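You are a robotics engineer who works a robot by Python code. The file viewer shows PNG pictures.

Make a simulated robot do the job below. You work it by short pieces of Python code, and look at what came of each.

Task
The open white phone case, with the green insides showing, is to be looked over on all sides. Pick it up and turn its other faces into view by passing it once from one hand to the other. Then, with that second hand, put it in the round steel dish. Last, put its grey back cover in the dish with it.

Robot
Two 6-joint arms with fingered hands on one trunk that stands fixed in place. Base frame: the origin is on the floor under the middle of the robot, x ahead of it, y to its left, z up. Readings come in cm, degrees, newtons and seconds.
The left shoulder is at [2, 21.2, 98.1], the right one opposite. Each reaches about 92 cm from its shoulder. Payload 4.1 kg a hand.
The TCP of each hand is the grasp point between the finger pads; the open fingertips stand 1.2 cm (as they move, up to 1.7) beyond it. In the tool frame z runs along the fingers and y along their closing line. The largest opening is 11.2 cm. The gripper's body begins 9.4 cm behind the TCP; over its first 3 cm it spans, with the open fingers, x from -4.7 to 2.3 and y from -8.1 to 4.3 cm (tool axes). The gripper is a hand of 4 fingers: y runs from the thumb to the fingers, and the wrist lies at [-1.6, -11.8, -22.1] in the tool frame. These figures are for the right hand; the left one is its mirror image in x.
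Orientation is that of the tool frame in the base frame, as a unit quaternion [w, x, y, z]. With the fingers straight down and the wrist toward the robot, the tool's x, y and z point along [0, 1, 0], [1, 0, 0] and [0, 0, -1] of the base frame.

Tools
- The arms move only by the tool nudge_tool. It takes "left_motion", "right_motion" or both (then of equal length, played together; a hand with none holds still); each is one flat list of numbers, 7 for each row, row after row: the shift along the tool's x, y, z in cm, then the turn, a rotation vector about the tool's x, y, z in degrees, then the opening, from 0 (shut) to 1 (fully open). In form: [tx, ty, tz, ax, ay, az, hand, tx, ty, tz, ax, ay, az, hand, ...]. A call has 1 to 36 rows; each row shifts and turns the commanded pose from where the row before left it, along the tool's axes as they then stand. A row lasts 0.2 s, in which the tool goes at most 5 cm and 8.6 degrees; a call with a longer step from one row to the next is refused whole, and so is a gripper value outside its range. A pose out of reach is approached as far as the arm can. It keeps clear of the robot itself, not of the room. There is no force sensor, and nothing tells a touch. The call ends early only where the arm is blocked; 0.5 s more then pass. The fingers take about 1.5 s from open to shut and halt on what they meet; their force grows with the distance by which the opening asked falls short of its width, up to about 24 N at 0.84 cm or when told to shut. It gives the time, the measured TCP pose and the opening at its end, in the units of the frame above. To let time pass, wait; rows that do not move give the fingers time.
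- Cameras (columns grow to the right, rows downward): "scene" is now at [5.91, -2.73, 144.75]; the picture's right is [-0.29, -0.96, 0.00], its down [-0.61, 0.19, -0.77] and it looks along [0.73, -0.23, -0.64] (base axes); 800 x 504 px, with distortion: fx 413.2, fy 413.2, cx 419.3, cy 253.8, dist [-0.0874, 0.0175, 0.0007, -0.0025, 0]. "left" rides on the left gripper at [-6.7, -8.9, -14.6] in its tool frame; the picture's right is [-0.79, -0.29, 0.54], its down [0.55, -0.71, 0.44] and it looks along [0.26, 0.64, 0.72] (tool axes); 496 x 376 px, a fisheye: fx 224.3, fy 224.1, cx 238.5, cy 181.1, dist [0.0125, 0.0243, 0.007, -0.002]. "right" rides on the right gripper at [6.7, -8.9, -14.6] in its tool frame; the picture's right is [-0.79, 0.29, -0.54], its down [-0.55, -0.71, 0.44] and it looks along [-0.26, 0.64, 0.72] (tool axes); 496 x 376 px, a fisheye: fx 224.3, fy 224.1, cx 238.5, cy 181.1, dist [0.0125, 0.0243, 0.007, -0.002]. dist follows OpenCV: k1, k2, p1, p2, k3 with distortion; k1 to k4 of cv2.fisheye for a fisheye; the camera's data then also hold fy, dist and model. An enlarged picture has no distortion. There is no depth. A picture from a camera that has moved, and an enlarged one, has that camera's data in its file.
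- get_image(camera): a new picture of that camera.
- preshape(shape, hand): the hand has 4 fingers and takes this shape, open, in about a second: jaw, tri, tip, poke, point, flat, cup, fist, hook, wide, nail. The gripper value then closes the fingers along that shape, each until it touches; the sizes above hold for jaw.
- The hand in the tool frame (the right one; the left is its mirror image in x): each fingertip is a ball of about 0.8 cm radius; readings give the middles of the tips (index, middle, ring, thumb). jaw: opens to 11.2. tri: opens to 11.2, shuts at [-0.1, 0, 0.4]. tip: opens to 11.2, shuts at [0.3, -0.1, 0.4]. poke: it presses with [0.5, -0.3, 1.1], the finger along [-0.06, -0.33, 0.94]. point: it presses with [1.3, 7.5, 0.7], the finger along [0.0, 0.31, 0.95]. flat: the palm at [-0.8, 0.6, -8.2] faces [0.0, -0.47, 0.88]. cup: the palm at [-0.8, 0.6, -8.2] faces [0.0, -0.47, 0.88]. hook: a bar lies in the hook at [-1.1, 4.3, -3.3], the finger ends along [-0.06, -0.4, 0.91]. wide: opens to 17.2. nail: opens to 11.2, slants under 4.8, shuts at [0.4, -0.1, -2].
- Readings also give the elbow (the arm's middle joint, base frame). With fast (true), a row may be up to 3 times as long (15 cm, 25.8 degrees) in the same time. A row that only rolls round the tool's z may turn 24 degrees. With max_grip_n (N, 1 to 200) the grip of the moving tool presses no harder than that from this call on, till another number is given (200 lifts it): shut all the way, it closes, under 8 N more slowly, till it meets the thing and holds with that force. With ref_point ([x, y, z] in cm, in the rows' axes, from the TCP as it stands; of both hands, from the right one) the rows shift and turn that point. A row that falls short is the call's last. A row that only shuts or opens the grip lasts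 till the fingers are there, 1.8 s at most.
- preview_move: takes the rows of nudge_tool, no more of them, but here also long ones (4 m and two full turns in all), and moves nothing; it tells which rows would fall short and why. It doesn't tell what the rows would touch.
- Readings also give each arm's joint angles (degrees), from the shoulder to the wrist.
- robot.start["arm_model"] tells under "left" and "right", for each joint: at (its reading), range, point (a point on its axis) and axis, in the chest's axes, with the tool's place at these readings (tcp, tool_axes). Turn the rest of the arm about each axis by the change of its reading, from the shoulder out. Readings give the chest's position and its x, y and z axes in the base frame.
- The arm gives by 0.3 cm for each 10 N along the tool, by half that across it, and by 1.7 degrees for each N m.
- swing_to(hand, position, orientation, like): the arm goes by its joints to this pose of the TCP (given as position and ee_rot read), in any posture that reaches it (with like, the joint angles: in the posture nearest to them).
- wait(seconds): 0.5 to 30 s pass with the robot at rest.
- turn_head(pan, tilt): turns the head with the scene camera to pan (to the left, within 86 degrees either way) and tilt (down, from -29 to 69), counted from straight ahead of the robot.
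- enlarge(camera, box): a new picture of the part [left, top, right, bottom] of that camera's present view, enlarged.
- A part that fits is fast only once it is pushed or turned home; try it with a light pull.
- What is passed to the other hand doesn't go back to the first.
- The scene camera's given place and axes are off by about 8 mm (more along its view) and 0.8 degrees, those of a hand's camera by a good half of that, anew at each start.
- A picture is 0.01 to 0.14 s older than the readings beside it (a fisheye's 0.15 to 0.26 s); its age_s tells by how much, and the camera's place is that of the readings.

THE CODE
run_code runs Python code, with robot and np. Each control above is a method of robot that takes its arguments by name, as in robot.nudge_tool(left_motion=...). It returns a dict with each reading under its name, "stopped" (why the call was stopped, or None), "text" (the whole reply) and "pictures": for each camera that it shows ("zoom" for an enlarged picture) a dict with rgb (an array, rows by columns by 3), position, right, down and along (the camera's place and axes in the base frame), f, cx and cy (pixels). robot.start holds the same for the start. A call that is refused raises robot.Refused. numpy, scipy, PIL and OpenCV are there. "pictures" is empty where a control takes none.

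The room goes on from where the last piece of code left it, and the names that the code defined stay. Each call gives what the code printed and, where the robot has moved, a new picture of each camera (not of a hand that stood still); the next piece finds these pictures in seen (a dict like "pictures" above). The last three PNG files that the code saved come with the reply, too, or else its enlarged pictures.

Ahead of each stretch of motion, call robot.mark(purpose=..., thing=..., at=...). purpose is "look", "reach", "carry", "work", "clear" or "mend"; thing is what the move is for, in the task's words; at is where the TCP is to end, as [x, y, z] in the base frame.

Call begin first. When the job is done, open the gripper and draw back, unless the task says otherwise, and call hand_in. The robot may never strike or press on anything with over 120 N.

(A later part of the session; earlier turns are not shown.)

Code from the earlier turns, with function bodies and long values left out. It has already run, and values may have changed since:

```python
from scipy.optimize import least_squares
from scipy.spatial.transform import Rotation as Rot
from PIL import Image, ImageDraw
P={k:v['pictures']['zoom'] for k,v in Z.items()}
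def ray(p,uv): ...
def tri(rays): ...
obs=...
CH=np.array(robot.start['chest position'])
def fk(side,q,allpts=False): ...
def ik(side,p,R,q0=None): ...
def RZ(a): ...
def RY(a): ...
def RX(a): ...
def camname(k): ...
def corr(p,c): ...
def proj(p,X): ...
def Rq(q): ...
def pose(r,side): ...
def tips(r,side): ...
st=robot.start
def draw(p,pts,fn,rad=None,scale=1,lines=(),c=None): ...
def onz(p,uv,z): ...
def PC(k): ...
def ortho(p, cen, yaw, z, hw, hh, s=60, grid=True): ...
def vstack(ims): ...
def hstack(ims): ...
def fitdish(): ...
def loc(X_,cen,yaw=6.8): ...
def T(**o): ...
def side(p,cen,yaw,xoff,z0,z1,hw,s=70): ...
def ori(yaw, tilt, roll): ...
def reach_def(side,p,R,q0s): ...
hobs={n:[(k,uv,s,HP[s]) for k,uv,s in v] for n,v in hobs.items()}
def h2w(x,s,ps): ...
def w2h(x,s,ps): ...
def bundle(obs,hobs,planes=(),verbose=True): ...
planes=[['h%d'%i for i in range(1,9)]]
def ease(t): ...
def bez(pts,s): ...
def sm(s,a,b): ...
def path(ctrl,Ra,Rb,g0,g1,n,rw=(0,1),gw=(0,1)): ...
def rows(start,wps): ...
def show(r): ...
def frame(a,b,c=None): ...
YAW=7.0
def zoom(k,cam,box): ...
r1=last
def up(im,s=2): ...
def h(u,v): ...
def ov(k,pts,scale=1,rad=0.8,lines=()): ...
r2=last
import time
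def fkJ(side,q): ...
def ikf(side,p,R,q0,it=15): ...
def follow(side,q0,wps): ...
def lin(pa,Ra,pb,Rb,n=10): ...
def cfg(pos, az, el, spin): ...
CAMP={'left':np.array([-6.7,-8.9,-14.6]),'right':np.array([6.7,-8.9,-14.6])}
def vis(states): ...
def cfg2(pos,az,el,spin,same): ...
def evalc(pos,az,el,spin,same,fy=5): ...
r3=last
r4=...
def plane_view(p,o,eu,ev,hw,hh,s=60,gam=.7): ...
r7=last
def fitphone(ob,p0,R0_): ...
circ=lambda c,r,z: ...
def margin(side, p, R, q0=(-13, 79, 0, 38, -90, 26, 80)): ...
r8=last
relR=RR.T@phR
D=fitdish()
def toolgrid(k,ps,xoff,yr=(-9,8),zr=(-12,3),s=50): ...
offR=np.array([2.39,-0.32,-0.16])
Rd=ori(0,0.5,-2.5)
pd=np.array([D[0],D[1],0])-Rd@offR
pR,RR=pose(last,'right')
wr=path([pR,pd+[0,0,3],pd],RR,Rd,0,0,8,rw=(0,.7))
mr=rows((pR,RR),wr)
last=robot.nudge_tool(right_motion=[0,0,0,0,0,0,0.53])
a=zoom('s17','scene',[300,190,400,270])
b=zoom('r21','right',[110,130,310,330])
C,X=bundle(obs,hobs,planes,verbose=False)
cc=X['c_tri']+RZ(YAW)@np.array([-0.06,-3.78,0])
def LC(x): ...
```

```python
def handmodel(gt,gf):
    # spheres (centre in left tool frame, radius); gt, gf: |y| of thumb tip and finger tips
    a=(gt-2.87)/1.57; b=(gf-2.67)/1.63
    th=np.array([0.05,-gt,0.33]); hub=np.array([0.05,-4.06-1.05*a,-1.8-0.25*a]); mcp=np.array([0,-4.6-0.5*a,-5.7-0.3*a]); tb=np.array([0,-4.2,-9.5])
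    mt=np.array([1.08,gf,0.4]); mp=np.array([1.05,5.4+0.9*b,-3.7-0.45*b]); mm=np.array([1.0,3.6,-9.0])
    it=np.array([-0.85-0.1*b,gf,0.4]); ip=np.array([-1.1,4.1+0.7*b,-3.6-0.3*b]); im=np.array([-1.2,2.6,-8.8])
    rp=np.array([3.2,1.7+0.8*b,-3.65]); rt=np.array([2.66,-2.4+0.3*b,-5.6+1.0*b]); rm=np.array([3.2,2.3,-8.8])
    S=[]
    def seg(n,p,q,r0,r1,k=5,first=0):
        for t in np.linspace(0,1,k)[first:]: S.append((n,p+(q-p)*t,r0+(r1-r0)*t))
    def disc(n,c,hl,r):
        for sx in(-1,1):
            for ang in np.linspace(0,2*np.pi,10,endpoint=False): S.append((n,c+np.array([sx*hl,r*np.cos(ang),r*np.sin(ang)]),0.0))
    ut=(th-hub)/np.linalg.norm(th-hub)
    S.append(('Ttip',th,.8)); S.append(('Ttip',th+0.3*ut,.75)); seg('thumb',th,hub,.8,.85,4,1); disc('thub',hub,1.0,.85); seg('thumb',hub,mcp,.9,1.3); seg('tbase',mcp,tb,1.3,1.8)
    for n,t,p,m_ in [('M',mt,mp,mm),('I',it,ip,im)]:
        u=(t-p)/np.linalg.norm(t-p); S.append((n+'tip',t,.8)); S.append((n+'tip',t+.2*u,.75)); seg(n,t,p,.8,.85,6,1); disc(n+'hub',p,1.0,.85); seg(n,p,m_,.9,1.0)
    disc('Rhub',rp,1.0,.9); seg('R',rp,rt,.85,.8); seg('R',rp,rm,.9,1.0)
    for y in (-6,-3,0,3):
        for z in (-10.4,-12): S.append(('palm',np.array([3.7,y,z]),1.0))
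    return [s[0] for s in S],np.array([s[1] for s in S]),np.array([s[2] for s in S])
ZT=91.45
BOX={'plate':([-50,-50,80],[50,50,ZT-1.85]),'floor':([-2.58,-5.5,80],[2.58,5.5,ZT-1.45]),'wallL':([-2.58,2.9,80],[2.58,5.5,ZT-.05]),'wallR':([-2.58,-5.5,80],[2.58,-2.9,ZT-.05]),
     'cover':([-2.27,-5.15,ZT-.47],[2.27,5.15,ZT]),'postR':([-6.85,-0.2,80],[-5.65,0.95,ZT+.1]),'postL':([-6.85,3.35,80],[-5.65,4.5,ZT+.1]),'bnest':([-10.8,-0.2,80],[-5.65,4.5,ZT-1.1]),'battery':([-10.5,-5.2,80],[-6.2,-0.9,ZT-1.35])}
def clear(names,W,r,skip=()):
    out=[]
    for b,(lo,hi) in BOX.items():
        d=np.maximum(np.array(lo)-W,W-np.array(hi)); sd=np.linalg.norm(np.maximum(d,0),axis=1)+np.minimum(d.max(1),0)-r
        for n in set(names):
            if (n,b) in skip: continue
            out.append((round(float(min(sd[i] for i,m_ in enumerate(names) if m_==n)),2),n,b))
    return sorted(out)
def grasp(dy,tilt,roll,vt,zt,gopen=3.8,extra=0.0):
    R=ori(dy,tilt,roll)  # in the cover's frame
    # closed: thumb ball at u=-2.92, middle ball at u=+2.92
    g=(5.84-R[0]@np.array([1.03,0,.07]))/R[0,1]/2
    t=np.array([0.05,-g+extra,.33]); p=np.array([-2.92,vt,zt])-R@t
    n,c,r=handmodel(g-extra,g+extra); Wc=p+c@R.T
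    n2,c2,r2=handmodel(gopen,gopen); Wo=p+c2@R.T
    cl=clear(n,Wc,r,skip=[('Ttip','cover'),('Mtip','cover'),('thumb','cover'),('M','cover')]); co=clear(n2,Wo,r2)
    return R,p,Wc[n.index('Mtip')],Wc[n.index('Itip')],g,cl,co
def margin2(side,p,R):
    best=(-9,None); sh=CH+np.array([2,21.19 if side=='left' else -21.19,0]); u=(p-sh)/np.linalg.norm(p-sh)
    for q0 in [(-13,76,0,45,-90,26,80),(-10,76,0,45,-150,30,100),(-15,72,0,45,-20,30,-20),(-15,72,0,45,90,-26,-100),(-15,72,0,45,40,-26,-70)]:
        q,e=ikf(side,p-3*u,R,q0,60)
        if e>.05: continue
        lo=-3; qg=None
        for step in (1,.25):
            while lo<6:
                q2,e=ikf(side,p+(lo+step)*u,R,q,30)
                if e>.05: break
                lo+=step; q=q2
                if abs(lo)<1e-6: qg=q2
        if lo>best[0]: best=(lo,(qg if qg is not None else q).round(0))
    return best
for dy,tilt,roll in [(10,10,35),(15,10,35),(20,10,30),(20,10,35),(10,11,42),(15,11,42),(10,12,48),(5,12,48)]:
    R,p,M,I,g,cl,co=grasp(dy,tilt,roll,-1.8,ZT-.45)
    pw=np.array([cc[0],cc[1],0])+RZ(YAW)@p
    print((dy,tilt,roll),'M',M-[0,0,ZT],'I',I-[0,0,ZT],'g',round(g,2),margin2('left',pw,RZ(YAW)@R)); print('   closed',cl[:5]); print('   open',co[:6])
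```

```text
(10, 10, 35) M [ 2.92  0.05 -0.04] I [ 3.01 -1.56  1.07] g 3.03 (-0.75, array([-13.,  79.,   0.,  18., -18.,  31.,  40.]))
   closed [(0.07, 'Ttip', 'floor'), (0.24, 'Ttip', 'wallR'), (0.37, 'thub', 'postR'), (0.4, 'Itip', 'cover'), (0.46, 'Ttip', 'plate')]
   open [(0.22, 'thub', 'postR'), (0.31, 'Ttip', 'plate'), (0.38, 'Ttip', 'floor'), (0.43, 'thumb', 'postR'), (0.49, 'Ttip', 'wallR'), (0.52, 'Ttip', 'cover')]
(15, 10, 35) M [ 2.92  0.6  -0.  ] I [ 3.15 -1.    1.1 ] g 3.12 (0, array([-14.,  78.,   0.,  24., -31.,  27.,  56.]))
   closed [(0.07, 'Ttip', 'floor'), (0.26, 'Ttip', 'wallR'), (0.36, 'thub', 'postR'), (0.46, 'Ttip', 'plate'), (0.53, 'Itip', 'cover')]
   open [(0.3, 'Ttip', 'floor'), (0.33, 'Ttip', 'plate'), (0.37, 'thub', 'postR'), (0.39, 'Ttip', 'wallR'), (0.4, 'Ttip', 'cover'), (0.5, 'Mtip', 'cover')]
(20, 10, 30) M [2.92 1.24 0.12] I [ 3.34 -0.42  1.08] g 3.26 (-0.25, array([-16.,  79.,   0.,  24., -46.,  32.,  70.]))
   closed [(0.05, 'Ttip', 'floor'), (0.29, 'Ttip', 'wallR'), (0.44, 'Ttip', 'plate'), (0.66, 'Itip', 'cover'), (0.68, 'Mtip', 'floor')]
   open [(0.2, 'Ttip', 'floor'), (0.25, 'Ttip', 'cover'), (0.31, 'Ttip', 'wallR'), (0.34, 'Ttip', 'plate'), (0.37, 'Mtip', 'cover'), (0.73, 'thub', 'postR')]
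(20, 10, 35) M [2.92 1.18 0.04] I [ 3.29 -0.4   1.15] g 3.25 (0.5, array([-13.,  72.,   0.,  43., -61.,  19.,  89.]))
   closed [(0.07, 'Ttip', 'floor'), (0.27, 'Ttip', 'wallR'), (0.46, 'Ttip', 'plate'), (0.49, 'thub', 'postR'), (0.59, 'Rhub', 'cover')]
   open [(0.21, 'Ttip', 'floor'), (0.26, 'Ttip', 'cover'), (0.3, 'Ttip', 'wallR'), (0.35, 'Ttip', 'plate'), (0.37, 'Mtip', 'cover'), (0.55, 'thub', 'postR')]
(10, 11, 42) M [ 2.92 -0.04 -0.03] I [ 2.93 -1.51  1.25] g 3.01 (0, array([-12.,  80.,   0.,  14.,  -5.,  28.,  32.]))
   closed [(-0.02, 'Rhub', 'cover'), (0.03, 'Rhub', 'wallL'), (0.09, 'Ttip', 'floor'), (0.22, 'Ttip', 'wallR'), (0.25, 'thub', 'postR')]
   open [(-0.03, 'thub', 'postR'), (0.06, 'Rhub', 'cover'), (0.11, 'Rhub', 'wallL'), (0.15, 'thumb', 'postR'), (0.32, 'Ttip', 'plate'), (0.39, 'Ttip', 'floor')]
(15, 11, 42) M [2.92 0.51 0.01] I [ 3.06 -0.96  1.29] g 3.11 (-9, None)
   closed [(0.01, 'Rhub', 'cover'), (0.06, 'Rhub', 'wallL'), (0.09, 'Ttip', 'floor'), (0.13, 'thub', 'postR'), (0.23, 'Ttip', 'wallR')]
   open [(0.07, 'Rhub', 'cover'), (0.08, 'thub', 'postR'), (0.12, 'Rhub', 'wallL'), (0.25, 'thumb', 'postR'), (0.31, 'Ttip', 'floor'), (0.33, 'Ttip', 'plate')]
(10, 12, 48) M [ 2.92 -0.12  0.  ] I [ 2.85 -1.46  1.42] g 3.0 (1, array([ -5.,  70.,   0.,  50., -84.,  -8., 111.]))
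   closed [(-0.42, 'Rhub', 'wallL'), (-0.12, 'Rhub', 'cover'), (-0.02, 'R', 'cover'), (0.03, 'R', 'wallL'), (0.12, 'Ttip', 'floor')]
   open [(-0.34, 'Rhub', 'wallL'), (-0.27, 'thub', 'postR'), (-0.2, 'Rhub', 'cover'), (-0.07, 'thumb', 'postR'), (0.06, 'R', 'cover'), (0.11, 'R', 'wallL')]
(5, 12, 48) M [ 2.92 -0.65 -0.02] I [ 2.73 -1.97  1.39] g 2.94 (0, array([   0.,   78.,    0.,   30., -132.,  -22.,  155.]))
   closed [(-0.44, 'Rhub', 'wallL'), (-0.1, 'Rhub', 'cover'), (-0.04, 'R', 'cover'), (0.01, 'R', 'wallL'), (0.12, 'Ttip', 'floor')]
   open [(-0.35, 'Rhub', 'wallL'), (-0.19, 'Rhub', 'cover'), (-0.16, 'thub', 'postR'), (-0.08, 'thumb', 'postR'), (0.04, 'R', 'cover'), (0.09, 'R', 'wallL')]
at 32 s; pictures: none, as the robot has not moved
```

```python
for r in [r1,r2,r3,r4,r7]:
    T_,A_=fk('left',r['left_joint angles']); p,R=pose(r,'left'); print(T_-p,np.degrees(Rot.from_matrix(A_@R.T).as_rotvec()))
pL,RL=pose(last,'left')
def W(R,p): return np.array([cc[0],cc[1],0])+RZ(YAW)@p,RZ(YAW)@R
def rows_q(start,wps):
    p,R=start; out=[]
    for q,S,g in wps:
        out.append(np.r_[R.T@(q-p),np.degrees(Rot.from_matrix(R.T@S).as_rotvec()),g]); p,R=q,S
    return [float(round(v,4)) for v in np.array(out).ravel()]
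R,p,*_=grasp(15,11,35,-1.7,ZT-.45); pw,Rw=W(R,p)
u=(pw-np.array([2,21.2,98.1])); u/=np.linalg.norm(u)
wp=lin(pL,RL,pw-6*u+[0,0,4],Rw,12)+[(pw+k*u,Rw,0) for k in np.arange(-3,2.6,.5)]
wp=[(a,b,.55) for a,b,_ in wp]
qs,e=follow('left',last['left_joint angles'],wp); print(qs.round(0))
pv=robot.preview_move(left_motion=rows_q((pL,RL),wp)); print(pv['text']); print(pv.keys())
```

```text
[ 0.    0.02 -0.03] [ 0.06 -0.09 -0.07]
[-0.1  -0.04  0.11] [-0.02 -0.07 -0.14]
[-0.08 -0.09 -0.  ] [ 0.01 -0.1  -0.12]
[0.05 0.03 0.06] [0.01 0.04 0.14]
[0.03 0.01 0.08] [-0.05  0.03  0.06]
[[   0.   40.    0.   94.   82.   81.   39.]
 [  -0.   41.    0.   86.   75.   77.   40.]
 [  -1.   41.    0.   79.   67.   73.   41.]
 [  -2.   42.    0.   72.   60.   69.   42.]
 [  -4.   43.    0.   67.   52.   65.   42.]
 [  -5.   44.    0.   63.   44.   60.   42.]
 [  -7.   45.    0.   60.   36.   55.   41.]
 [  -9.   46.    0.   58.   27.   49.   41.]
 [ -11.   48.    0.   58.   18.   42.   41.]
 [ -13.   49.    0.   59.    7.   34.   44.]
 [ -14.   50.    0.   63.   -8.   24.   51.]
 [ -14.   51.    0.   71.  -45.   12.   80.]
 [  -9.   54.    0.   73. -111.   10.  135.]
 [  -8.   62.    0.   64. -105.    9.  129.]
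 [  -9.   63.    0.   62.  -98.    9.  122.]
 [  -9.   65.    0.   59.  -90.   10.  114.]
 [ -10.   66.    0.   56.  -79.   11.  104.]
 [ -12.   68.    0.   51.  -67.   12.   92.]
 [ -13.   70.    0.   45.  -54.   15.   79.]
 [ -13.   74.    0.   36.  -42.   20.   67.]
 [ -14.   79.    0.   22.  -32.   27.   56.]
 [ -14.   83.    0.   13.  -24.   31.   47.]
 [ -14.   74.    0.   35.  -34.   19.   59.]
 [ -15.   83.    0.   13.  -21.   31.   45.]
 [ -14.   74.    0.   35.  -30.   18.   55.]]
left hand would fall short: row 21, 22, 23, 24 (row 21: the arm is stretched; short by 0.7 cm and 0.0 degrees; no clear posture reaches the last pose from here)
left fingertips at the last pose, as now bent (base frame): [[93.0, 5.6, 92.5], [92.5, 7.3, 91.4], [84.6, 8.6, 93.4], [84.8, 3.3, 90.5]]
dict_keys(['stopped', 'text', 'left hand would fall short', 'left fingertips at the last pose, as now bent (base frame)', 'pictures'])
at 32 s; pictures: scene
```

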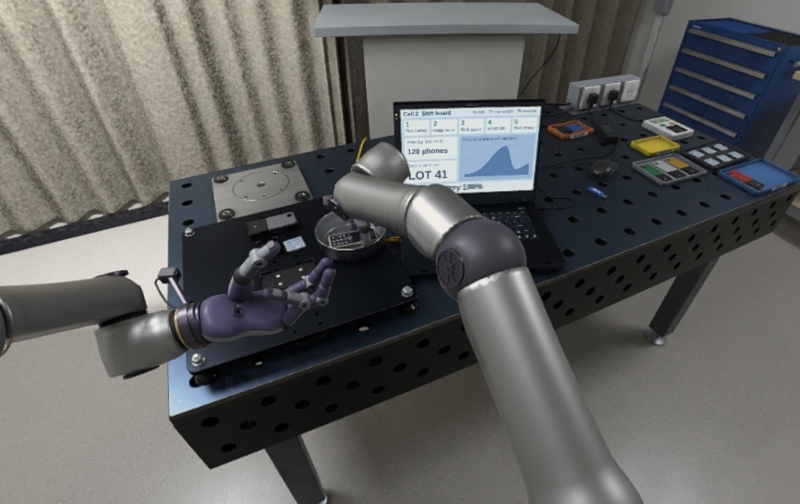

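```python
def fric(Tc,Mc):
    # contact of two balls with the cover's sides (box), angles between normals and the contact line
    out=[]; cps=[]; ns=[]
    for c,s in ((Tc,-1),(Mc,1)):
        zc=np.clip(c[2],ZT-.45,ZT-.05); dz=np.clip((c[2]-zc)/.75,-.99,.99)
        cps.append(np.array([s*2.27,c[1],zc])); ns.append(np.array([-s*np.sqrt(1-dz*dz),0,-dz]))
    l=cps[1]-cps[0]; l/=np.linalg.norm(l)
    return round(np.degrees(np.arccos(ns[0]@l))),round(np.degrees(np.arccos(-ns[1]@l)))
def marg_fast(p,R):
    u=(p-np.array([2,21.2,98.1])); u/=np.linalg.norm(u)
    q,e=ikf('left',p-1.5*u,R,(-11,67,0,54,-75,12,98),40)
    if e>.05: return -9,q
    lo=-1.5; qg=q
    while lo<3:
        q2,e=ikf('left',p+(lo+.125)*u,R,q,30)
        if e>.03: break
        lo+=.125; q=q2
        if abs(lo)<1e-6: qg=q
    return lo,qg.round(0)
out=[]
for dy in [10,13,16,19]:
  for tilt in [10,11,12,13]:
    for roll in [28,32,35,38]:
        R,p,M,I,g,cl,co=grasp(dy,tilt,roll,-1.7,ZT-.42,gopen=3.85)
        pw,Rw=W(R,p); mg,q=marg_fast(pw,Rw)
        if mg>=0.25: out.append((dy,tilt,roll,mg,q,(M-[0,0,ZT]).round(2),fric(np.array([-2.92,-1.7,ZT-.42]),M),min(c[0] for c in cl+co if c[1]=='Rhub'),min(c[0] for c in cl+co if c[2]=='postR'),[c[0] for c in co if c[1:] in (('Ttip','cover'),('Mtip','cover'))]))
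for o in sorted(out,key=lambda o:max(o[6])): print(*o)
```

```text
13 11 38 0.25 [-13.  75.   0.  31. -27.  20.  53.] [2.92 0.44 0.08] (26, 26) 0.38 0.17 [0.49, 0.61]
13 12 38 0.5 [-12.  73.   0.  38. -36.  15.  61.] [2.92 0.44 0.19] (26, 28) 0.47 0.12 [0.49, 0.61]
16 10 38 0.5 [-13.  72.   0.  39. -43.  16.  71.] [ 2.92  0.77 -0.01] (29, 29) 0.32 0.25 [0.42, 0.53]
16 11 38 0.75 [-12.  71.   0.  46. -59.  12.  85.] [2.92 0.77 0.1 ] (29, 29) 0.4 0.21 [0.42, 0.54]
13 12 35 0.25 [-13.  74.   0.  34. -37.  19.  60.] [2.92 0.47 0.23] (26, 31) 0.74 0.24 [0.48, 0.61]
16 11 35 0.375 [-13.  73.   0.  39. -49.  18.  74.] [2.92 0.81 0.15] (29, 31) 0.67 0.33 [0.41, 0.54]
16 12 38 1.0 [-10.  69.   0.  51. -79.   9. 105.] [2.92 0.77 0.21] (29, 32) 0.49 0.18 [0.41, 0.55]
19 10 35 0.5 [-13.  72.   0.  41. -56.  20.  84.] [2.92 1.16 0.06] (32, 32) 0.61 0.42 [0.33, 0.45]
19 10 38 0.875 [-11.  70.   0.  48. -70.  13.  98.] [2.92 1.12 0.02] (32, 32) 0.34 0.29 [0.34, 0.45]
19 11 38 1.25 [-10.  69.   0.  51. -82.  12. 110.] [2.92 1.12 0.13] (32, 33) 0.42 0.26 [0.33, 0.47]
13 13 38 0.75 [-11.  70.   0.  47. -58.   9.  82.] [2.92 0.44 0.3 ] (26, 34) 0.55 0.08 [0.48, 0.63]
16 12 35 0.75 [-12.  71.   0.  45. -62.  15.  86.] [2.92 0.81 0.26] (29, 34) 0.76 0.29 [0.4, 0.55]
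19 11 35 0.75 [-12.  71.   0.  46. -67.  17.  94.] [2.92 1.16 0.17] (32, 34) 0.69 0.39 [0.32, 0.47]
13 13 35 0.5 [-13.  72.   0.  42. -49.  14.  72.] [2.92 0.47 0.34] (26, 36) 0.82 0.19 [0.47, 0.63]
19 11 32 0.25 [-14.  74.   0.  37. -56.  23.  81.] [2.92 1.2  0.22] (33, 36) 0.96 0.51 [0.32, 0.46]
19 12 38 1.5 [ -9.  68.   0.  53. -93.  11. 120.] [2.92 1.12 0.24] (32, 36) 0.51 0.24 [0.32, 0.48]
16 12 32 0.25 [-14.  74.   0.  37. -52.  21.  75.] [2.92 0.84 0.3 ] (30, 37) 1.02 0.41 [0.4, 0.55]
16 13 38 1.25 [ -8.  69.   0.  53. -95.   8. 119.] [2.92 0.77 0.33] (29, 37) 0.57 0.14 [0.4, 0.57]
19 12 35 1.0 [-12.  70.   0.  49. -77.  15. 104.] [2.92 1.16 0.29] (32, 38) 0.78 0.36 [0.32, 0.48]
13 13 32 0.25 [-14.  74.   0.  35. -45.  20.  66.] [2.92 0.51 0.39] (26, 40) 1.08 0.3 [0.47, 0.63]
16 13 35 1.0 [-11.  70.   0.  49. -76.  12. 100.] [2.92 0.81 0.37] (29, 40) 0.84 0.26 [0.39, 0.57]
19 12 32 0.625 [-14.  72.   0.  43. -65.  21.  90.] [2.92 1.2  0.34] (33, 41) 1.05 0.49 [0.31, 0.48]
19 13 38 1.75 [  -8.   68.    0.   54. -103.   10.  129.] [2.92 1.12 0.36] (32, 42) 0.6 0.22 [0.31, 0.51]
16 13 32 0.625 [-13.  72.   0.  43. -63.  18.  86.] [2.92 0.84 0.42] (30, 44) 1.11 0.38 [0.39, 0.57]
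19 13 35 1.375 [-11.  69.   0.  52. -87.  14. 113.] [2.92 1.16 0.4 ] (32, 45) 0.86 0.34 [0.31, 0.51]
19 13 32 0.875 [-13.  71.   0.  46. -74.  19.  98.] [2.92 1.2  0.45] (33, 48) 1.13 0.46 [0.3, 0.51]
at 32 s; pictures: none, as the robot has not moved
```

```python
GP=(16,10.5,37)
R,p,M,I,g_,cl,co=grasp(*GP,-1.7,ZT-.42,gopen=3.85); pw,Rw=W(R,p); print(pw,marg_fast(pw,Rw),M-[0,0,ZT],cl[:6],co[:6])
pre=pw+np.array([-0.4,0.1,3.2]); mg,qpre=marg_fast(pre,Rw); print(pre,mg,qpre)
qpre,e=ikf('left',pre,Rw,qpre,40)
pL,RL=pose(last,'left'); pR,RR=pose(last,'right'); qL=np.array(last['left_joint angles'])
N=34; DL=7
wl=[]
for i in range(1,N+1):
    t=np.clip((i-DL)/(N-DL),0,1); s=ease(t)
    q=qL+(qpre-qL)*s; q[1]-=5*np.sin(np.pi*s)
    T_,A_=fk('left',q); T0,A0=fk('left',qL)
    A_=Rot.from_matrix(A_).as_matrix(); A0=Rot.from_matrix(A0).as_matrix()
    wl.append((T_+(pL-T0)*(1-s),Rot.from_rotvec(Rot.from_matrix(RL@A0.T).as_rotvec()*(1-s)).as_matrix()@A_,0.63+(0.545-0.63)*sm(t,.1,.5)))
park=np.array([63,-27,105.]); Rpark=ori(22,0,0)
wr=path([pR,pR+[0,0,11],pR+[-2,-2,15],park],RR,Rpark,0.53,1.0,18,rw=(0.35,1),gw=(0.45,1)); wr+=[wr[-1]]*(N-18)
ql,e=follow('left',qL,wl); qr,e2=follow('right',last['right_joint angles'],wr); print(e,e2)
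def body(side,p,R,q):
    sx=-1 if side=='left' else 1
    pts=p+np.array([[0,-5,0],[0,5,0],[-3*sx,2,-4],[0,4,-9],[0,-6,-9],[6.7*sx,-8.9,-14.6],[-1*sx,-7,-15]])@R.T
    J=fkJ(side,q)[3]; return np.vstack([pts,J[2:],(J[3]+J[4])/2])
for i in range(0,N,2):
    a=body('left',*wl[i][:2],ql[i+1]); b=body('right',*wr[i][:2],qr[i+1])
    print(i,wl[i][0],ql[i+1].round(0),wr[i][0],'dist',np.linalg.norm(a[:,None]-b[None],axis=2).min().round(1),'minz',a[:,2].min().round(1))
ml=rows((pL,RL),wl); mr=rows((pR,RR),wr); pv=robot.preview_move(left_motion=ml,right_motion=mr)['text']; print(pv)
```

```text
[86.17  5.44 91.89] (0.5, array([-13.,  72.,   0.,  40., -48.,  16.,  74.])) [2.92 0.79 0.06] [(0.1, 'Ttip', 'floor'), (0.27, 'thub', 'postR'), (0.35, 'Ttip', 'wallR'), (0.45, 'Rhub', 'cover'), (0.49, 'Ttip', 'plate'), (0.5, 'Rhub', 'wallL')] [(0.27, 'thub', 'postR'), (0.33, 'Ttip', 'floor'), (0.35, 'Ttip', 'plate'), (0.42, 'Ttip', 'cover'), (0.42, 'thumb', 'postR'), (0.46, 'Ttip', 'wallR')]
[85.77  5.54 95.09] 0.375 [-14.  71.   0.  37. -39.  21.  66.]
0.01233689993451207 0.015339683077216882
0 [ 48.79  -0.1  109.85] [ 0. 40.  0. 94. 82. 81. 39.] [ 75.41 -12.34  91.31] dist 15.6 minz 100.7
2 [ 48.79  -0.1  109.85] [ 0. 40.  0. 94. 82. 81. 39.] [ 75.38 -12.37  93.17] dist 16.3 minz 100.7
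4 [ 48.79  -0.1  109.85] [ 0. 40.  0. 94. 82. 81. 39.] [ 75.16 -12.6   96.44] dist 17.6 minz 100.7
6 [ 48.79  -0.1  109.85] [ 0. 40.  0. 94. 82. 81. 39.] [ 74.28 -13.58 100.44] dist 18.5 minz 100.7
8 [ 48.85  -0.29 109.13] [-0. 40.  0. 93. 80. 80. 40.] [ 72.05 -16.15 103.58] dist 19.6 minz 100.1
10 [ 49.14  -0.67 107.11] [-1. 41.  0. 90. 75. 78. 41.] [ 69.14 -19.59 104.85] dist 21.8 minz 98.6
12 [ 50.01  -0.79 104.01] [-2. 42.  0. 86. 67. 74. 42.] [ 66.44 -22.83 105.16] dist 24.0 minz 96.4
14 [ 51.89  -0.24 100.23] [-3. 44.  0. 82. 56. 69. 45.] [ 64.35 -25.36 105.11] dist 27.6 minz 94.1
16 [55.12  1.2  96.39] [-4. 45.  0. 76. 44. 63. 47.] [ 63.16 -26.8  105.02] dist 30.7 minz 91.7
18 [59.68  3.35 93.19] [-6. 48.  0. 70. 31. 56. 50.] [ 63. -27. 105.] dist 30.9 minz 88.8
20 [65.14  5.7  91.15] [-7. 51.  0. 64. 18. 49. 53.] [ 63. -27. 105.] dist 31.8 minz 87.4
22 [70.8   7.58 90.46] [-9. 55.  0. 57.  5. 43. 56.] [ 63. -27. 105.] dist 33.0 minz 87.6
24 [75.96  8.52 90.88] [-10.  59.   0.  52.  -8.  37.  59.] [ 63. -27. 105.] dist 34.0 minz 89.0
26 [80.12  8.4  91.98] [-12.  63.   0.  46. -19.  31.  62.] [ 63. -27. 105.] dist 34.5 minz 91.1
28 [83.05  7.51 93.28] [-13.  66.   0.  42. -28.  26.  64.] [ 63. -27. 105.] dist 33.0 minz 93.2
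30 [84.84  6.4  94.37] [-14.  69.   0.  39. -35.  23.  65.] [ 63. -27. 105.] dist 31.3 minz 93.8
32 [85.67  5.65 95.01] [-14.  70.   0.  37. -39.  21.  66.] [ 63. -27. 105.] dist 30.3 minz 94.1
rows 34 max step 3.15 max turn 7.59
rows 34 max step 2.38 max turn 2.8
every row is in reach
left fingertips at the last pose, as now bent (base frame): [[90.1, 6.2, 95.9], [89.6, 7.9, 94.8], [81.6, 9.2, 96.6], [81.9, 3.8, 93.9]]
right fingertips at the last pose, as now bent (base frame): [[66.3, -24.8, 104.6], [67.6, -26.5, 104.7], [62.3, -30.3, 109.8], [59.4, -28.6, 104.8]]
at 32 s; pictures: scene
```

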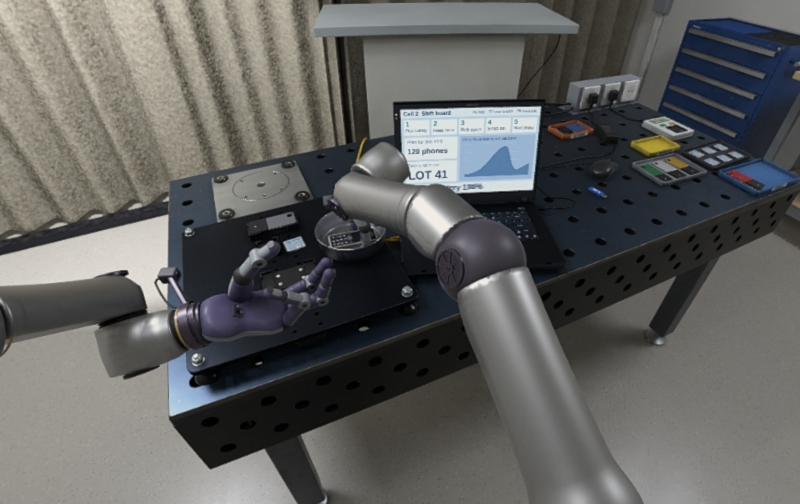

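```python
best=[]
for lead in [1.0,0.85]:
 for dip in [0,6,12]:
  for hz in [5,8]:
    DL=4; M_=30
    w=path([pL,pL+[12,4,-2],pre+[-7,1,hz],pre],RL,Rw,0.63,0.545,M_,rw=(0,lead),gw=(.1,.5))
    w=[(a,b@RX(dip*np.sin(np.pi*sm((i+1)/M_,0.15,1.0))),c) for i,(a,b,c) in enumerate(w)]
    w=[(pL,RL,0.63)]*DL+w
    ql,e=follow('left',qL,w)
    print(lead,dip,hz,'err',round(e,2),'min j6',np.abs(ql[:,5]).min().round(),'min j4',ql[:,3].min().round(),'travel',np.abs(np.diff(ql,axis=0)).sum().round(),'maxstep',np.abs(np.diff(ql,axis=0)).max().round(1))
    best.append(((lead,dip,hz),w))
```

```text
1.0 0 5 err 0.02 min j6 21.0 min j4 34.0 travel 319.0 maxstep 5.8
1.0 0 8 err 0.02 min j6 21.0 min j4 25.0 travel 338.0 maxstep 5.8
1.0 6 5 err 0.35 min j6 38.0 min j4 6.0 travel 372.0 maxstep 13.2
1.0 6 8 err 4.55 min j6 38.0 min j4 2.0 travel 557.0 maxstep 27.9
1.0 12 5 err 2.61 min j6 38.0 min j4 2.0 travel 701.0 maxstep 22.9
1.0 12 8 err 5.94 min j6 33.0 min j4 2.0 travel 761.0 maxstep 22.9
0.85 0 5 err 0.02 min j6 11.0 min j4 37.0 travel 511.0 maxstep 19.6
0.85 0 8 err 0.02 min j6 13.0 min j4 37.0 travel 447.0 maxstep 13.7
0.85 6 5 err 0.01 min j6 16.0 min j4 37.0 travel 384.0 maxstep 10.9
0.85 6 8 err 0.01 min j6 19.0 min j4 37.0 travel 349.0 maxstep 8.9
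0.85 12 5 err 0.01 min j6 21.0 min j4 33.0 travel 345.0 maxstep 8.1
0.85 12 8 err 0.01 min j6 21.0 min j4 24.0 travel 353.0 maxstep 7.0
at 32 s; pictures: none, as the robot has not moved
```

```python
wl=best[0][1]; ql,e=follow('left',qL,wl)
n_,c_,r_=handmodel(4.3,4.3)
dm=[];zm=[]
for i in range(N):
    a=body('left',*wl[i][:2],ql[i+1]); b=body('right',*wr[i][:2],qr[i+1])
    dm.append(np.linalg.norm(a[:,None]-b[None],axis=2).min()); zm.append(min(((wl[i][0]+c_@wl[i][1].T)[:,2]-r_).min(),a[5:,2].min()-5))
print(np.array(dm).round(0)); print(np.array(zm).round(1))
ml=rows((pL,RL),wl); mr=rows((pR,RR),wr); pv=robot.preview_move(left_motion=ml,right_motion=mr)['text']; print(pv)
ok=pv.startswith('every row is in reach') and min(dm)>12 and min(zm)>92.5
print(ok)
if ok:
    robot.mark(purpose='reach',thing='grey back cover (left hand), while the right hand draws back from the dish',at=pre.round(1).tolist())
    last=robot.nudge_tool(left_motion=ml,right_motion=mr); show(last); r11=last; print(pre, np.degrees(Rot.from_matrix(pose(last,'left')[1].T@Rw).as_rotvec()))
```

```text
[16. 16. 16. 17. 17. 18. 18. 18. 18. 19. 20. 22. 24. 26. 26. 27. 28. 29. 30. 29. 29. 29. 29. 30. 30. 31. 31. 32. 32. 32. 31. 31. 30. 30.]
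[97.3 97.3 97.3 97.3 97.4 97.7 97.8 97.9 97.9 98.  98.1 98.3 98.5 98.7 99.  98.9 98.8 98.7 98.6 98.6 98.5 98.  97.5 97.  96.6 96.1 95.7 95.3 95.
 94.6 93.9 93.5 93.2 93.1]
rows 34 max step 2.03 max turn 6.44
rows 34 max step 2.38 max turn 2.8
every row is in reach
left fingertips at the last pose, as now bent (base frame): [[90.1, 6.2, 95.9], [89.6, 7.9, 94.8], [81.6, 9.2, 96.6], [81.9, 3.7, 93.9]]
right fingertips at the last pose, as now bent (base frame): [[66.3, -24.8, 104.6], [67.6, -26.5, 104.7], [62.3, -30.3, 109.8], [59.4, -28.6, 104.8]]
True
stopped: None t 39.1
left [85.69, 5.55, 95.06] [0.309, 0.546, 0.772, -0.107] w 6.11 [[-1.02, 3.8, 0.45], [1.15, 3.95, 0.46], [2.62, -2.08, -4.6], [0.02, -3.98, 0.28]] [-14.2, 71.3, 0.0, 34.3, -35.4, 22.6, 62.4] [37.31, 15.4, 108.94]
right [63.07, -27.05, 105.18] [-0.001, 0.56, 0.828, -0.002] w 11.21 [[1.19, 6.4, 0.36], [-1.11, 6.43, 0.4], [-2.68, -2.1, -4.47], [0.04, -6.39, 0.16]] [-5.9, 30.6, 0.0, 66.0, -9.1, 50.3, -18.4] [24.23, -29.31, 127.05]
[85.77  5.54 95.09] [-0.6   0.07  0.19]
at 39 s; pictures: scene, right, left
```

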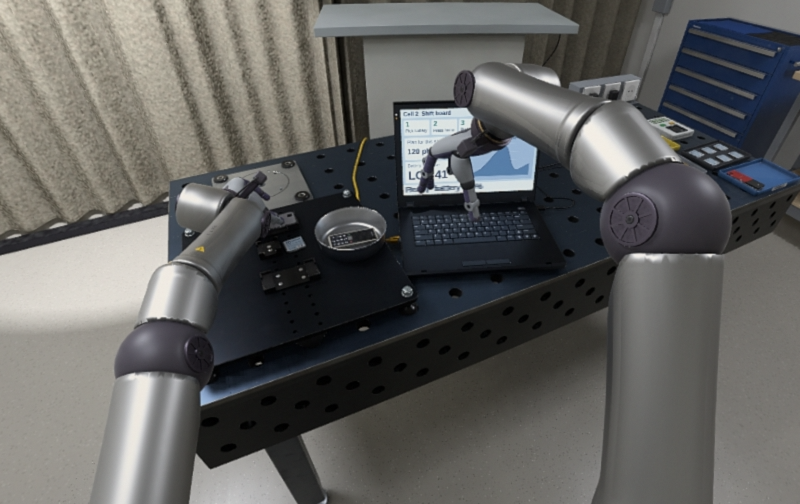

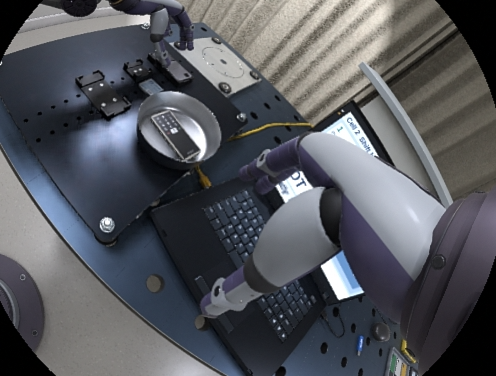

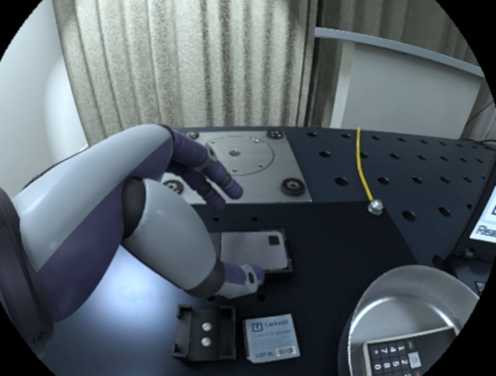

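```python
a=zoom('l17','left',[195,180,315,300]); b=zoom('l18','left',[165,250,310,372]); c=zoom('r22','right',[135,20,205,90]); d=zoom('s18','scene',[300,195,400,268])
p11=pose(last,'left')
def boxlines(lo,hi,z=None):
    z=hi[2] if z is None else z
    return [np.array([cc[0],cc[1],0])+RZ(YAW)@np.array([a,b,z]) for a,b in [(lo[0],lo[1]),(hi[0],lo[1]),(hi[0],hi[1]),(lo[0],hi[1]),(lo[0],lo[1])]]
LN=[boxlines(*BOX[k]) for k in ['cover','wallL','wallR','postR','postL']]
ov('l17',tips(last,'left'),2,lines=LN).save('a.png'); up(b).save('b.png'); ov('r22',tips(last,'left'),2,lines=LN).save('c.png')
for k in ['l17','l18','r22']:
    print(k,{n:(proj(PC(k),X[n])[0]*2+.5).round(0).tolist() for n in obs if n[0] in 'hcb' and (0<proj(PC(k),X[n])[0]).all() and (proj(PC(k),X[n])[0]<496).all()})
```

```text
l17 {'c_tri': [11.0, 520.0], 'c_cam': [622.0, 445.0], 'c_near': [214.0, 685.0], 'c_far': [229.0, 386.0], 'h1': [188.0, 282.0], 'h2': [468.0, 277.0], 'h3': [531.0, 922.0]}
l18 {'c_tri': [262.0, 21.0], 'c_near': [405.0, 136.0], 'bn1': [316.0, 517.0], 'bn2': [303.0, 638.0], 'h3': [628.0, 303.0]}
r22 {'c_tri': [461.0, 555.0], 'c_cam': [747.0, 816.0], 'c_near': [473.0, 665.0], 'c_far': [615.0, 634.0], 'bn1': [241.0, 701.0], 'bn2': [187.0, 711.0], 'h1': [670.0, 652.0], 'h2': [801.0, 791.0], 'h3': [508.0, 878.0], 'h4': [43.0, 782.0], 'h5': [219.0, 962.0]}
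at 39 s; pictures: b.png, t.png, c.png
```

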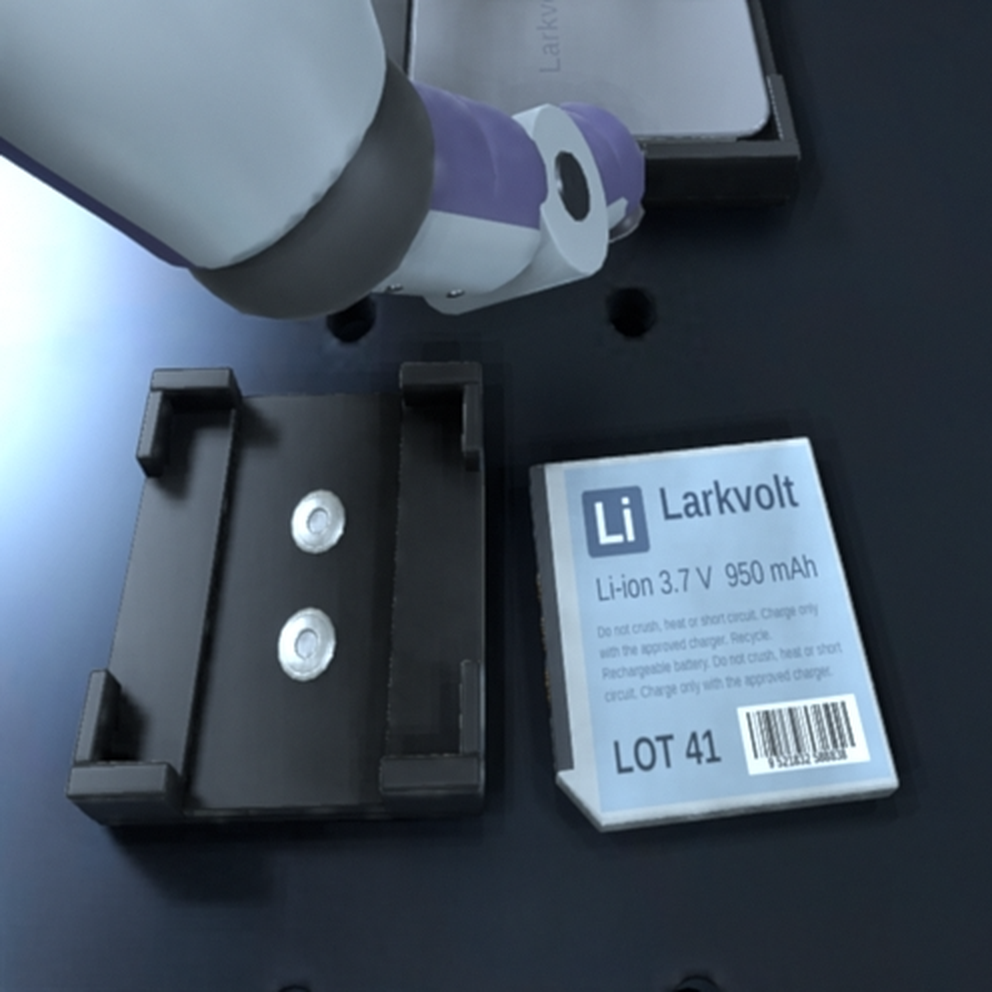

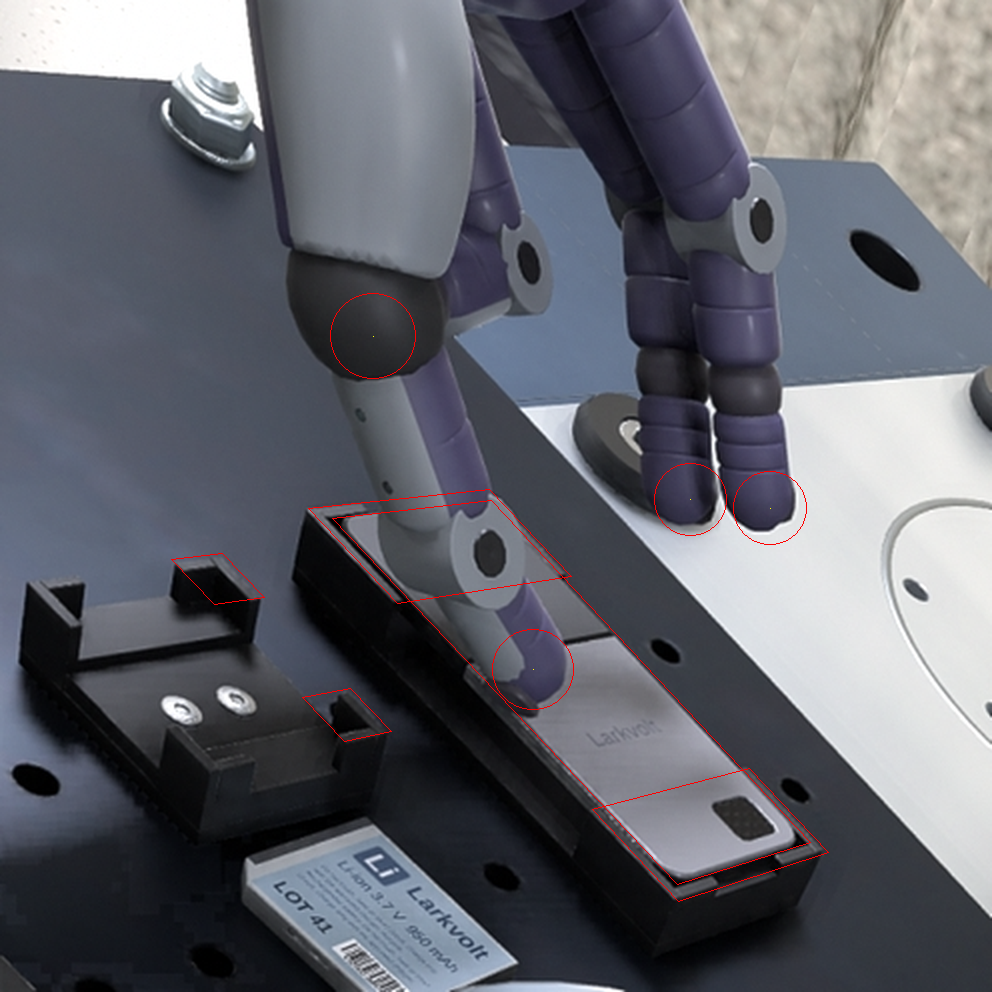

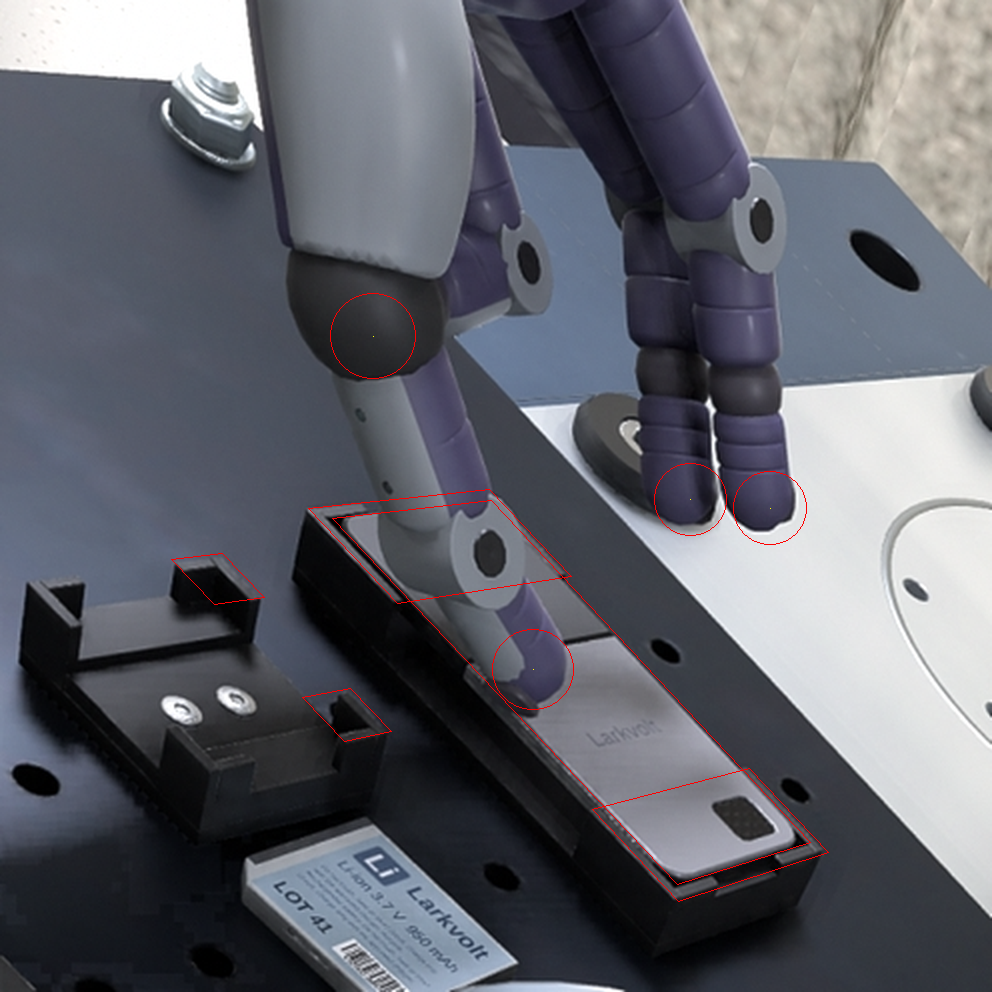

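```python
def ov(k,pts,scale=1,rad=0.8,lines=()):
    p=PC(k); im=Image.fromarray(np.asarray(p['rgb']).astype(np.uint8)); im=im.resize((im.width*scale,im.height*scale),Image.LANCZOS); d=ImageDraw.Draw(im)
    for X_ in pts:
        u,v=(proj(p,X_)[0]+.5)*scale; r=rad*p['f']/np.dot(X_-p['position'],p['along'])*scale
        d.ellipse([u-r,v-r,u+r,v+r],outline=(255,0,0)); d.point([u,v],fill=(255,255,0))
    for L in lines: d.line([tuple(a) for a in (proj(p,np.array(L))+.5)*scale],fill=(255,0,0))
    return im
ov('l17',tips(last,'left'),2).save('a.png'); Image.fromarray(P['s18']['rgb']).save('b.png')
```

```text
at 39 s; pictures: a.png, b.png
```

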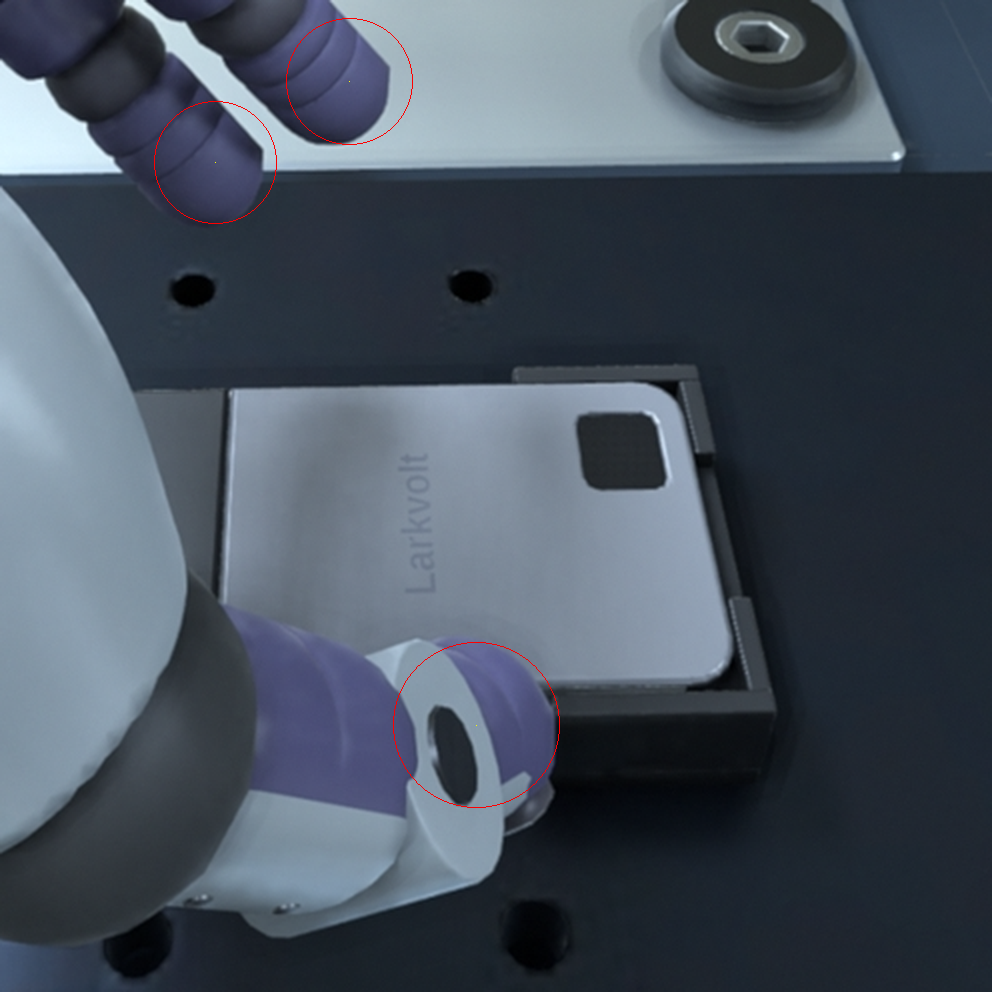

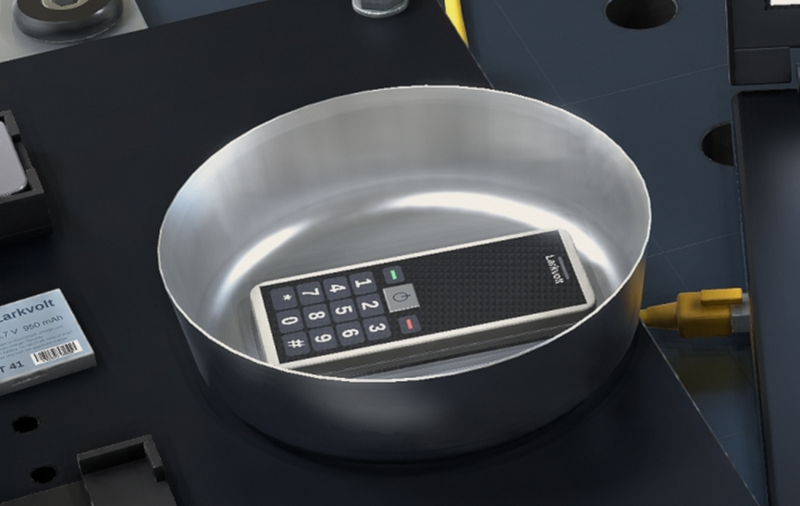

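```python
for n,uv in {'c_cam':(621,451),'c_far':(230,390),'h1':(193,290),'h2':(471,286),'h3':(535,934)}.items(): obs[n]['l17']=h(*uv)
for n,uv in {'bn1':(318,521),'bn2':(306,644),'h3':(631,313)}.items(): obs[n]['l18']=h(*uv)
for n,uv in {'c_cam':(743,816),'c_far':(613,639),'bn1':(236,700),'bn2':(181,710),'h1':(665,651),'h2':(795,790),'h3':(502,877),'h4':(36,780),'h5':(213,961)}.items(): obs[n]['r22']=h(*uv)
obs['nNR']=dict(s3=(637,205),r3=(385,382),r19=h(868,626),l8=h(622,284),l17=h(775,712),l18=h(801,156),r22=h(677,899))
obs['nFR']=dict(s3=(590,89),r19=h(938,527),l8=h(508,118),l17=h(696,366),r22=h(823,851))
obs['pFR']=dict(s3=(429,337),r3=(196,327),r19=h(587,587),l8=h(393,633),l18=h(480,362),r22=h(387,731))
hobs['thubc']=[('l17',h(454,755),'left',p11),('l18',h(572,186),'left',p11),('r22',h(488,555),'left',p11)]
hobs['ts1c']=[('l17',h(198,900),'left',p11),('l18',h(394,289),'left',p11),('r22',h(361,415),'left',p11)]
hobs['ts2c']=[('l17',h(286,908),'left',p11),('l18',h(455,294),'left',p11),('r22',h(387,487),'left',p11)]
from scipy.optimize._numdiff import approx_derivative
from scipy.sparse import lil_matrix
def bundle2(obs,hobs,planes,C0,X0d):
    names=list(obs); hn=list(hobs)
    # arm stops, by hand pose
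    stops=[]
    def sid(side,p):
        for i,(s,q) in enumerate(stops):
            if s==side and np.linalg.norm(q-p)<0.4: return i
        stops.append((side,p)); return len(stops)-1
    used=sorted(set(k for o in obs.values() for k in o)|set(a[0] for v in hobs.values() for a in v))
    allposes=[(s,pose(r,s)) for r in [st,r1,r2,r3,r4,r8,r11] for s in ('left','right')]
    pstop={}
    for k in used:
        if k[0]=='s': continue
        side='left' if k[0]=='l' else 'right'
        s,ps=min([a for a in allposes if a[0]==side],key=lambda a:np.linalg.norm(a[1][0]+a[1][1]@CAMP[side]-P[k]['position']))
        pstop[k]=sid(side,ps[0])
    hstop={(n,j):sid(a[2],a[3][0]) for n in hn for j,a in enumerate(hobs[n])}
    ns=len(stops); X0=[]
    for n in names: X0.append(X0d[n] if n in X0d else T(**obs[n])[0])
    for n in hn:
        rs=[]
        for k,uv,s,ps in hobs[n]:
            o,d=ray(PC(k),uv); o2=w2h(o,s,ps); rs.append((o2,w2h(o+d,s,ps)-o2))
        X0.append(tri(rs)[0])
    sig=np.r_[.5,.5,1.,.5,.5,.5,[.3,.3,.5,.3,.3,.3]*2]; ssig=np.array([.06,.06,.06,.12,.12,.12])
    def un(x): return {'s':x[:6],'r':x[6:12],'l':x[12:18]},x[18:18+6*ns].reshape(-1,6),x[18+6*ns:].reshape(-1,3)
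    def f(x):
        C,E,X=un(x); r=[x[:18]/sig,(E/ssig).ravel()]
        RE=Rot.from_rotvec(np.radians(E[:,3:])).as_matrix()
        mv=lambda i,w: stops[i][1]+E[i,:3]+RE[i]@(w-stops[i][1])
        pc={}
        for k in used:
            q=corr(P[k],C[k[0]])
            if k in pstop:
                i=pstop[k]; q['position']=mv(i,q['position'])
                for a in('right','down','along'): q[a]=RE[i]@q[a]
            pc[k]=q
        for k in used:
            ids=[i for i,n in enumerate(names) if k in obs[n]]
            if ids: r.append(((proj(pc[k],X[ids])-np.array([obs[names[i]][k] for i in ids]))/max(1.0,P[k]['f']/1400)).ravel())
        for i,n in enumerate(hn):
            for j,(k,uv,s,ps) in enumerate(hobs[n]):
                w=mv(hstop[(n,j)],h2w(X[len(names)+i],s,ps))
                r.append((proj(pc[k],w)[0]-uv)/(0.04*P[k]['f']/np.linalg.norm(w-P[k]['position'])))
        for pl in planes:
            z=np.array([X[names.index(n),2] for n in pl]); r.append((z-z.mean())/0.03)
        return np.concatenate(r)
    s=least_squares(f,np.r_[C0['s'],C0['r'],C0['l'],np.zeros(6*ns),np.ravel(X0)],loss='soft_l1',max_nfev=25)
    C,E,X=un(s.x); print('cost',s.cost,len(s.fun),C)
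    for i,(sd,p) in enumerate(stops): print(sd,p,E[i])
    return C,dict(zip(names+hn,X)),stops,E
t0=time.time(); C,X,stops,E=bundle2(obs,hobs,planes,C,X); print(time.time()-t0)
for n in ['c_tri','c_cam','c_near','c_far','nNR','nFR','pFR','h1','h3','h6']: print(n,X[n],LC(X[n]))
for n in ['thubc','ts1c','ts2c']: print(n,X[n])
```

```text
cost 38.322044282304866 484 {'s': array([ 0.13, -0.67, -1.82, -0.86,  0.67,  0.34]), 'r': array([-0.07, -0.61, -0.66, -0.15, -0.04,  0.03]), 'l': array([ 0.31, -0.19,  0.01,  0.09, -0.29, -0.03])}
left [68.41  4.44 97.03] [-0.02 -0.04 -0.06  0.01 -0.02  0.01]
left [ 48.8   -0.1  109.85] [-0.    0.02  0.   -0.   -0.   -0.  ]
left [85.69  5.55 95.06] [ 0.    0.    0.01 -0.02 -0.06  0.02]
left [ 37.53  11.68 122.21] [-0.   -0.    0.03  0.04 -0.07  0.04]
left [68.32  4.48 97.52] [-0.04  0.   -0.    0.01  0.05 -0.03]
right [ 51.07 -25.94 114.22] [ 0.05  0.15 -0.01  0.01  0.09  0.02]
right [ 51.7   -5.31 115.94] [-0.03  0.   -0.01 -0.03 -0.03 -0.01]
right [ 75.25 -12.41  97.17] [ 0.03 -0.09  0.02  0.01 -0.03 -0.06]
right [ 63.07 -27.05 105.18] [ 0.02 -0.01 -0.01 -0.01  0.01 -0.01]
left [68.54  4.5  90.98] [-0.01  0.02  0.01 -0.    0.   -0.01]
4.843887567520142
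c_tri [86.01  9.88 91.21] [ 0.33  3.72 91.21]
c_cam [87.96  2.11 91.27] [ 1.32 -4.23 91.27]
c_near [84.09  6.91 91.17] [-1.94  1.01 91.17]
c_far [88.49  7.5  91.19] [ 2.5   1.06 91.19]
nNR [84.54  0.36 91.15] [-2.29 -5.55 91.15]
nFR [89.67  1.   91.12] [ 2.88 -5.54 91.12]
pFR [80.79  5.27 91.24] [-5.41 -0.22 91.24]
h1 [91.9   8.79 89.43] [ 6.04  1.93 89.43]
h3 [82.51  3.02 89.44] [-3.98 -2.66 89.44]
h6 [64.58  5.35 89.43] [-21.49   1.83  89.43]
thubc [ 0.82 -4.74 -1.97]
ts1c [-0.09 -5.6  -4.5 ]
ts2c [-0.16 -5.59 -3.37]
at 39 s; pictures: none, as the robot has not moved
```

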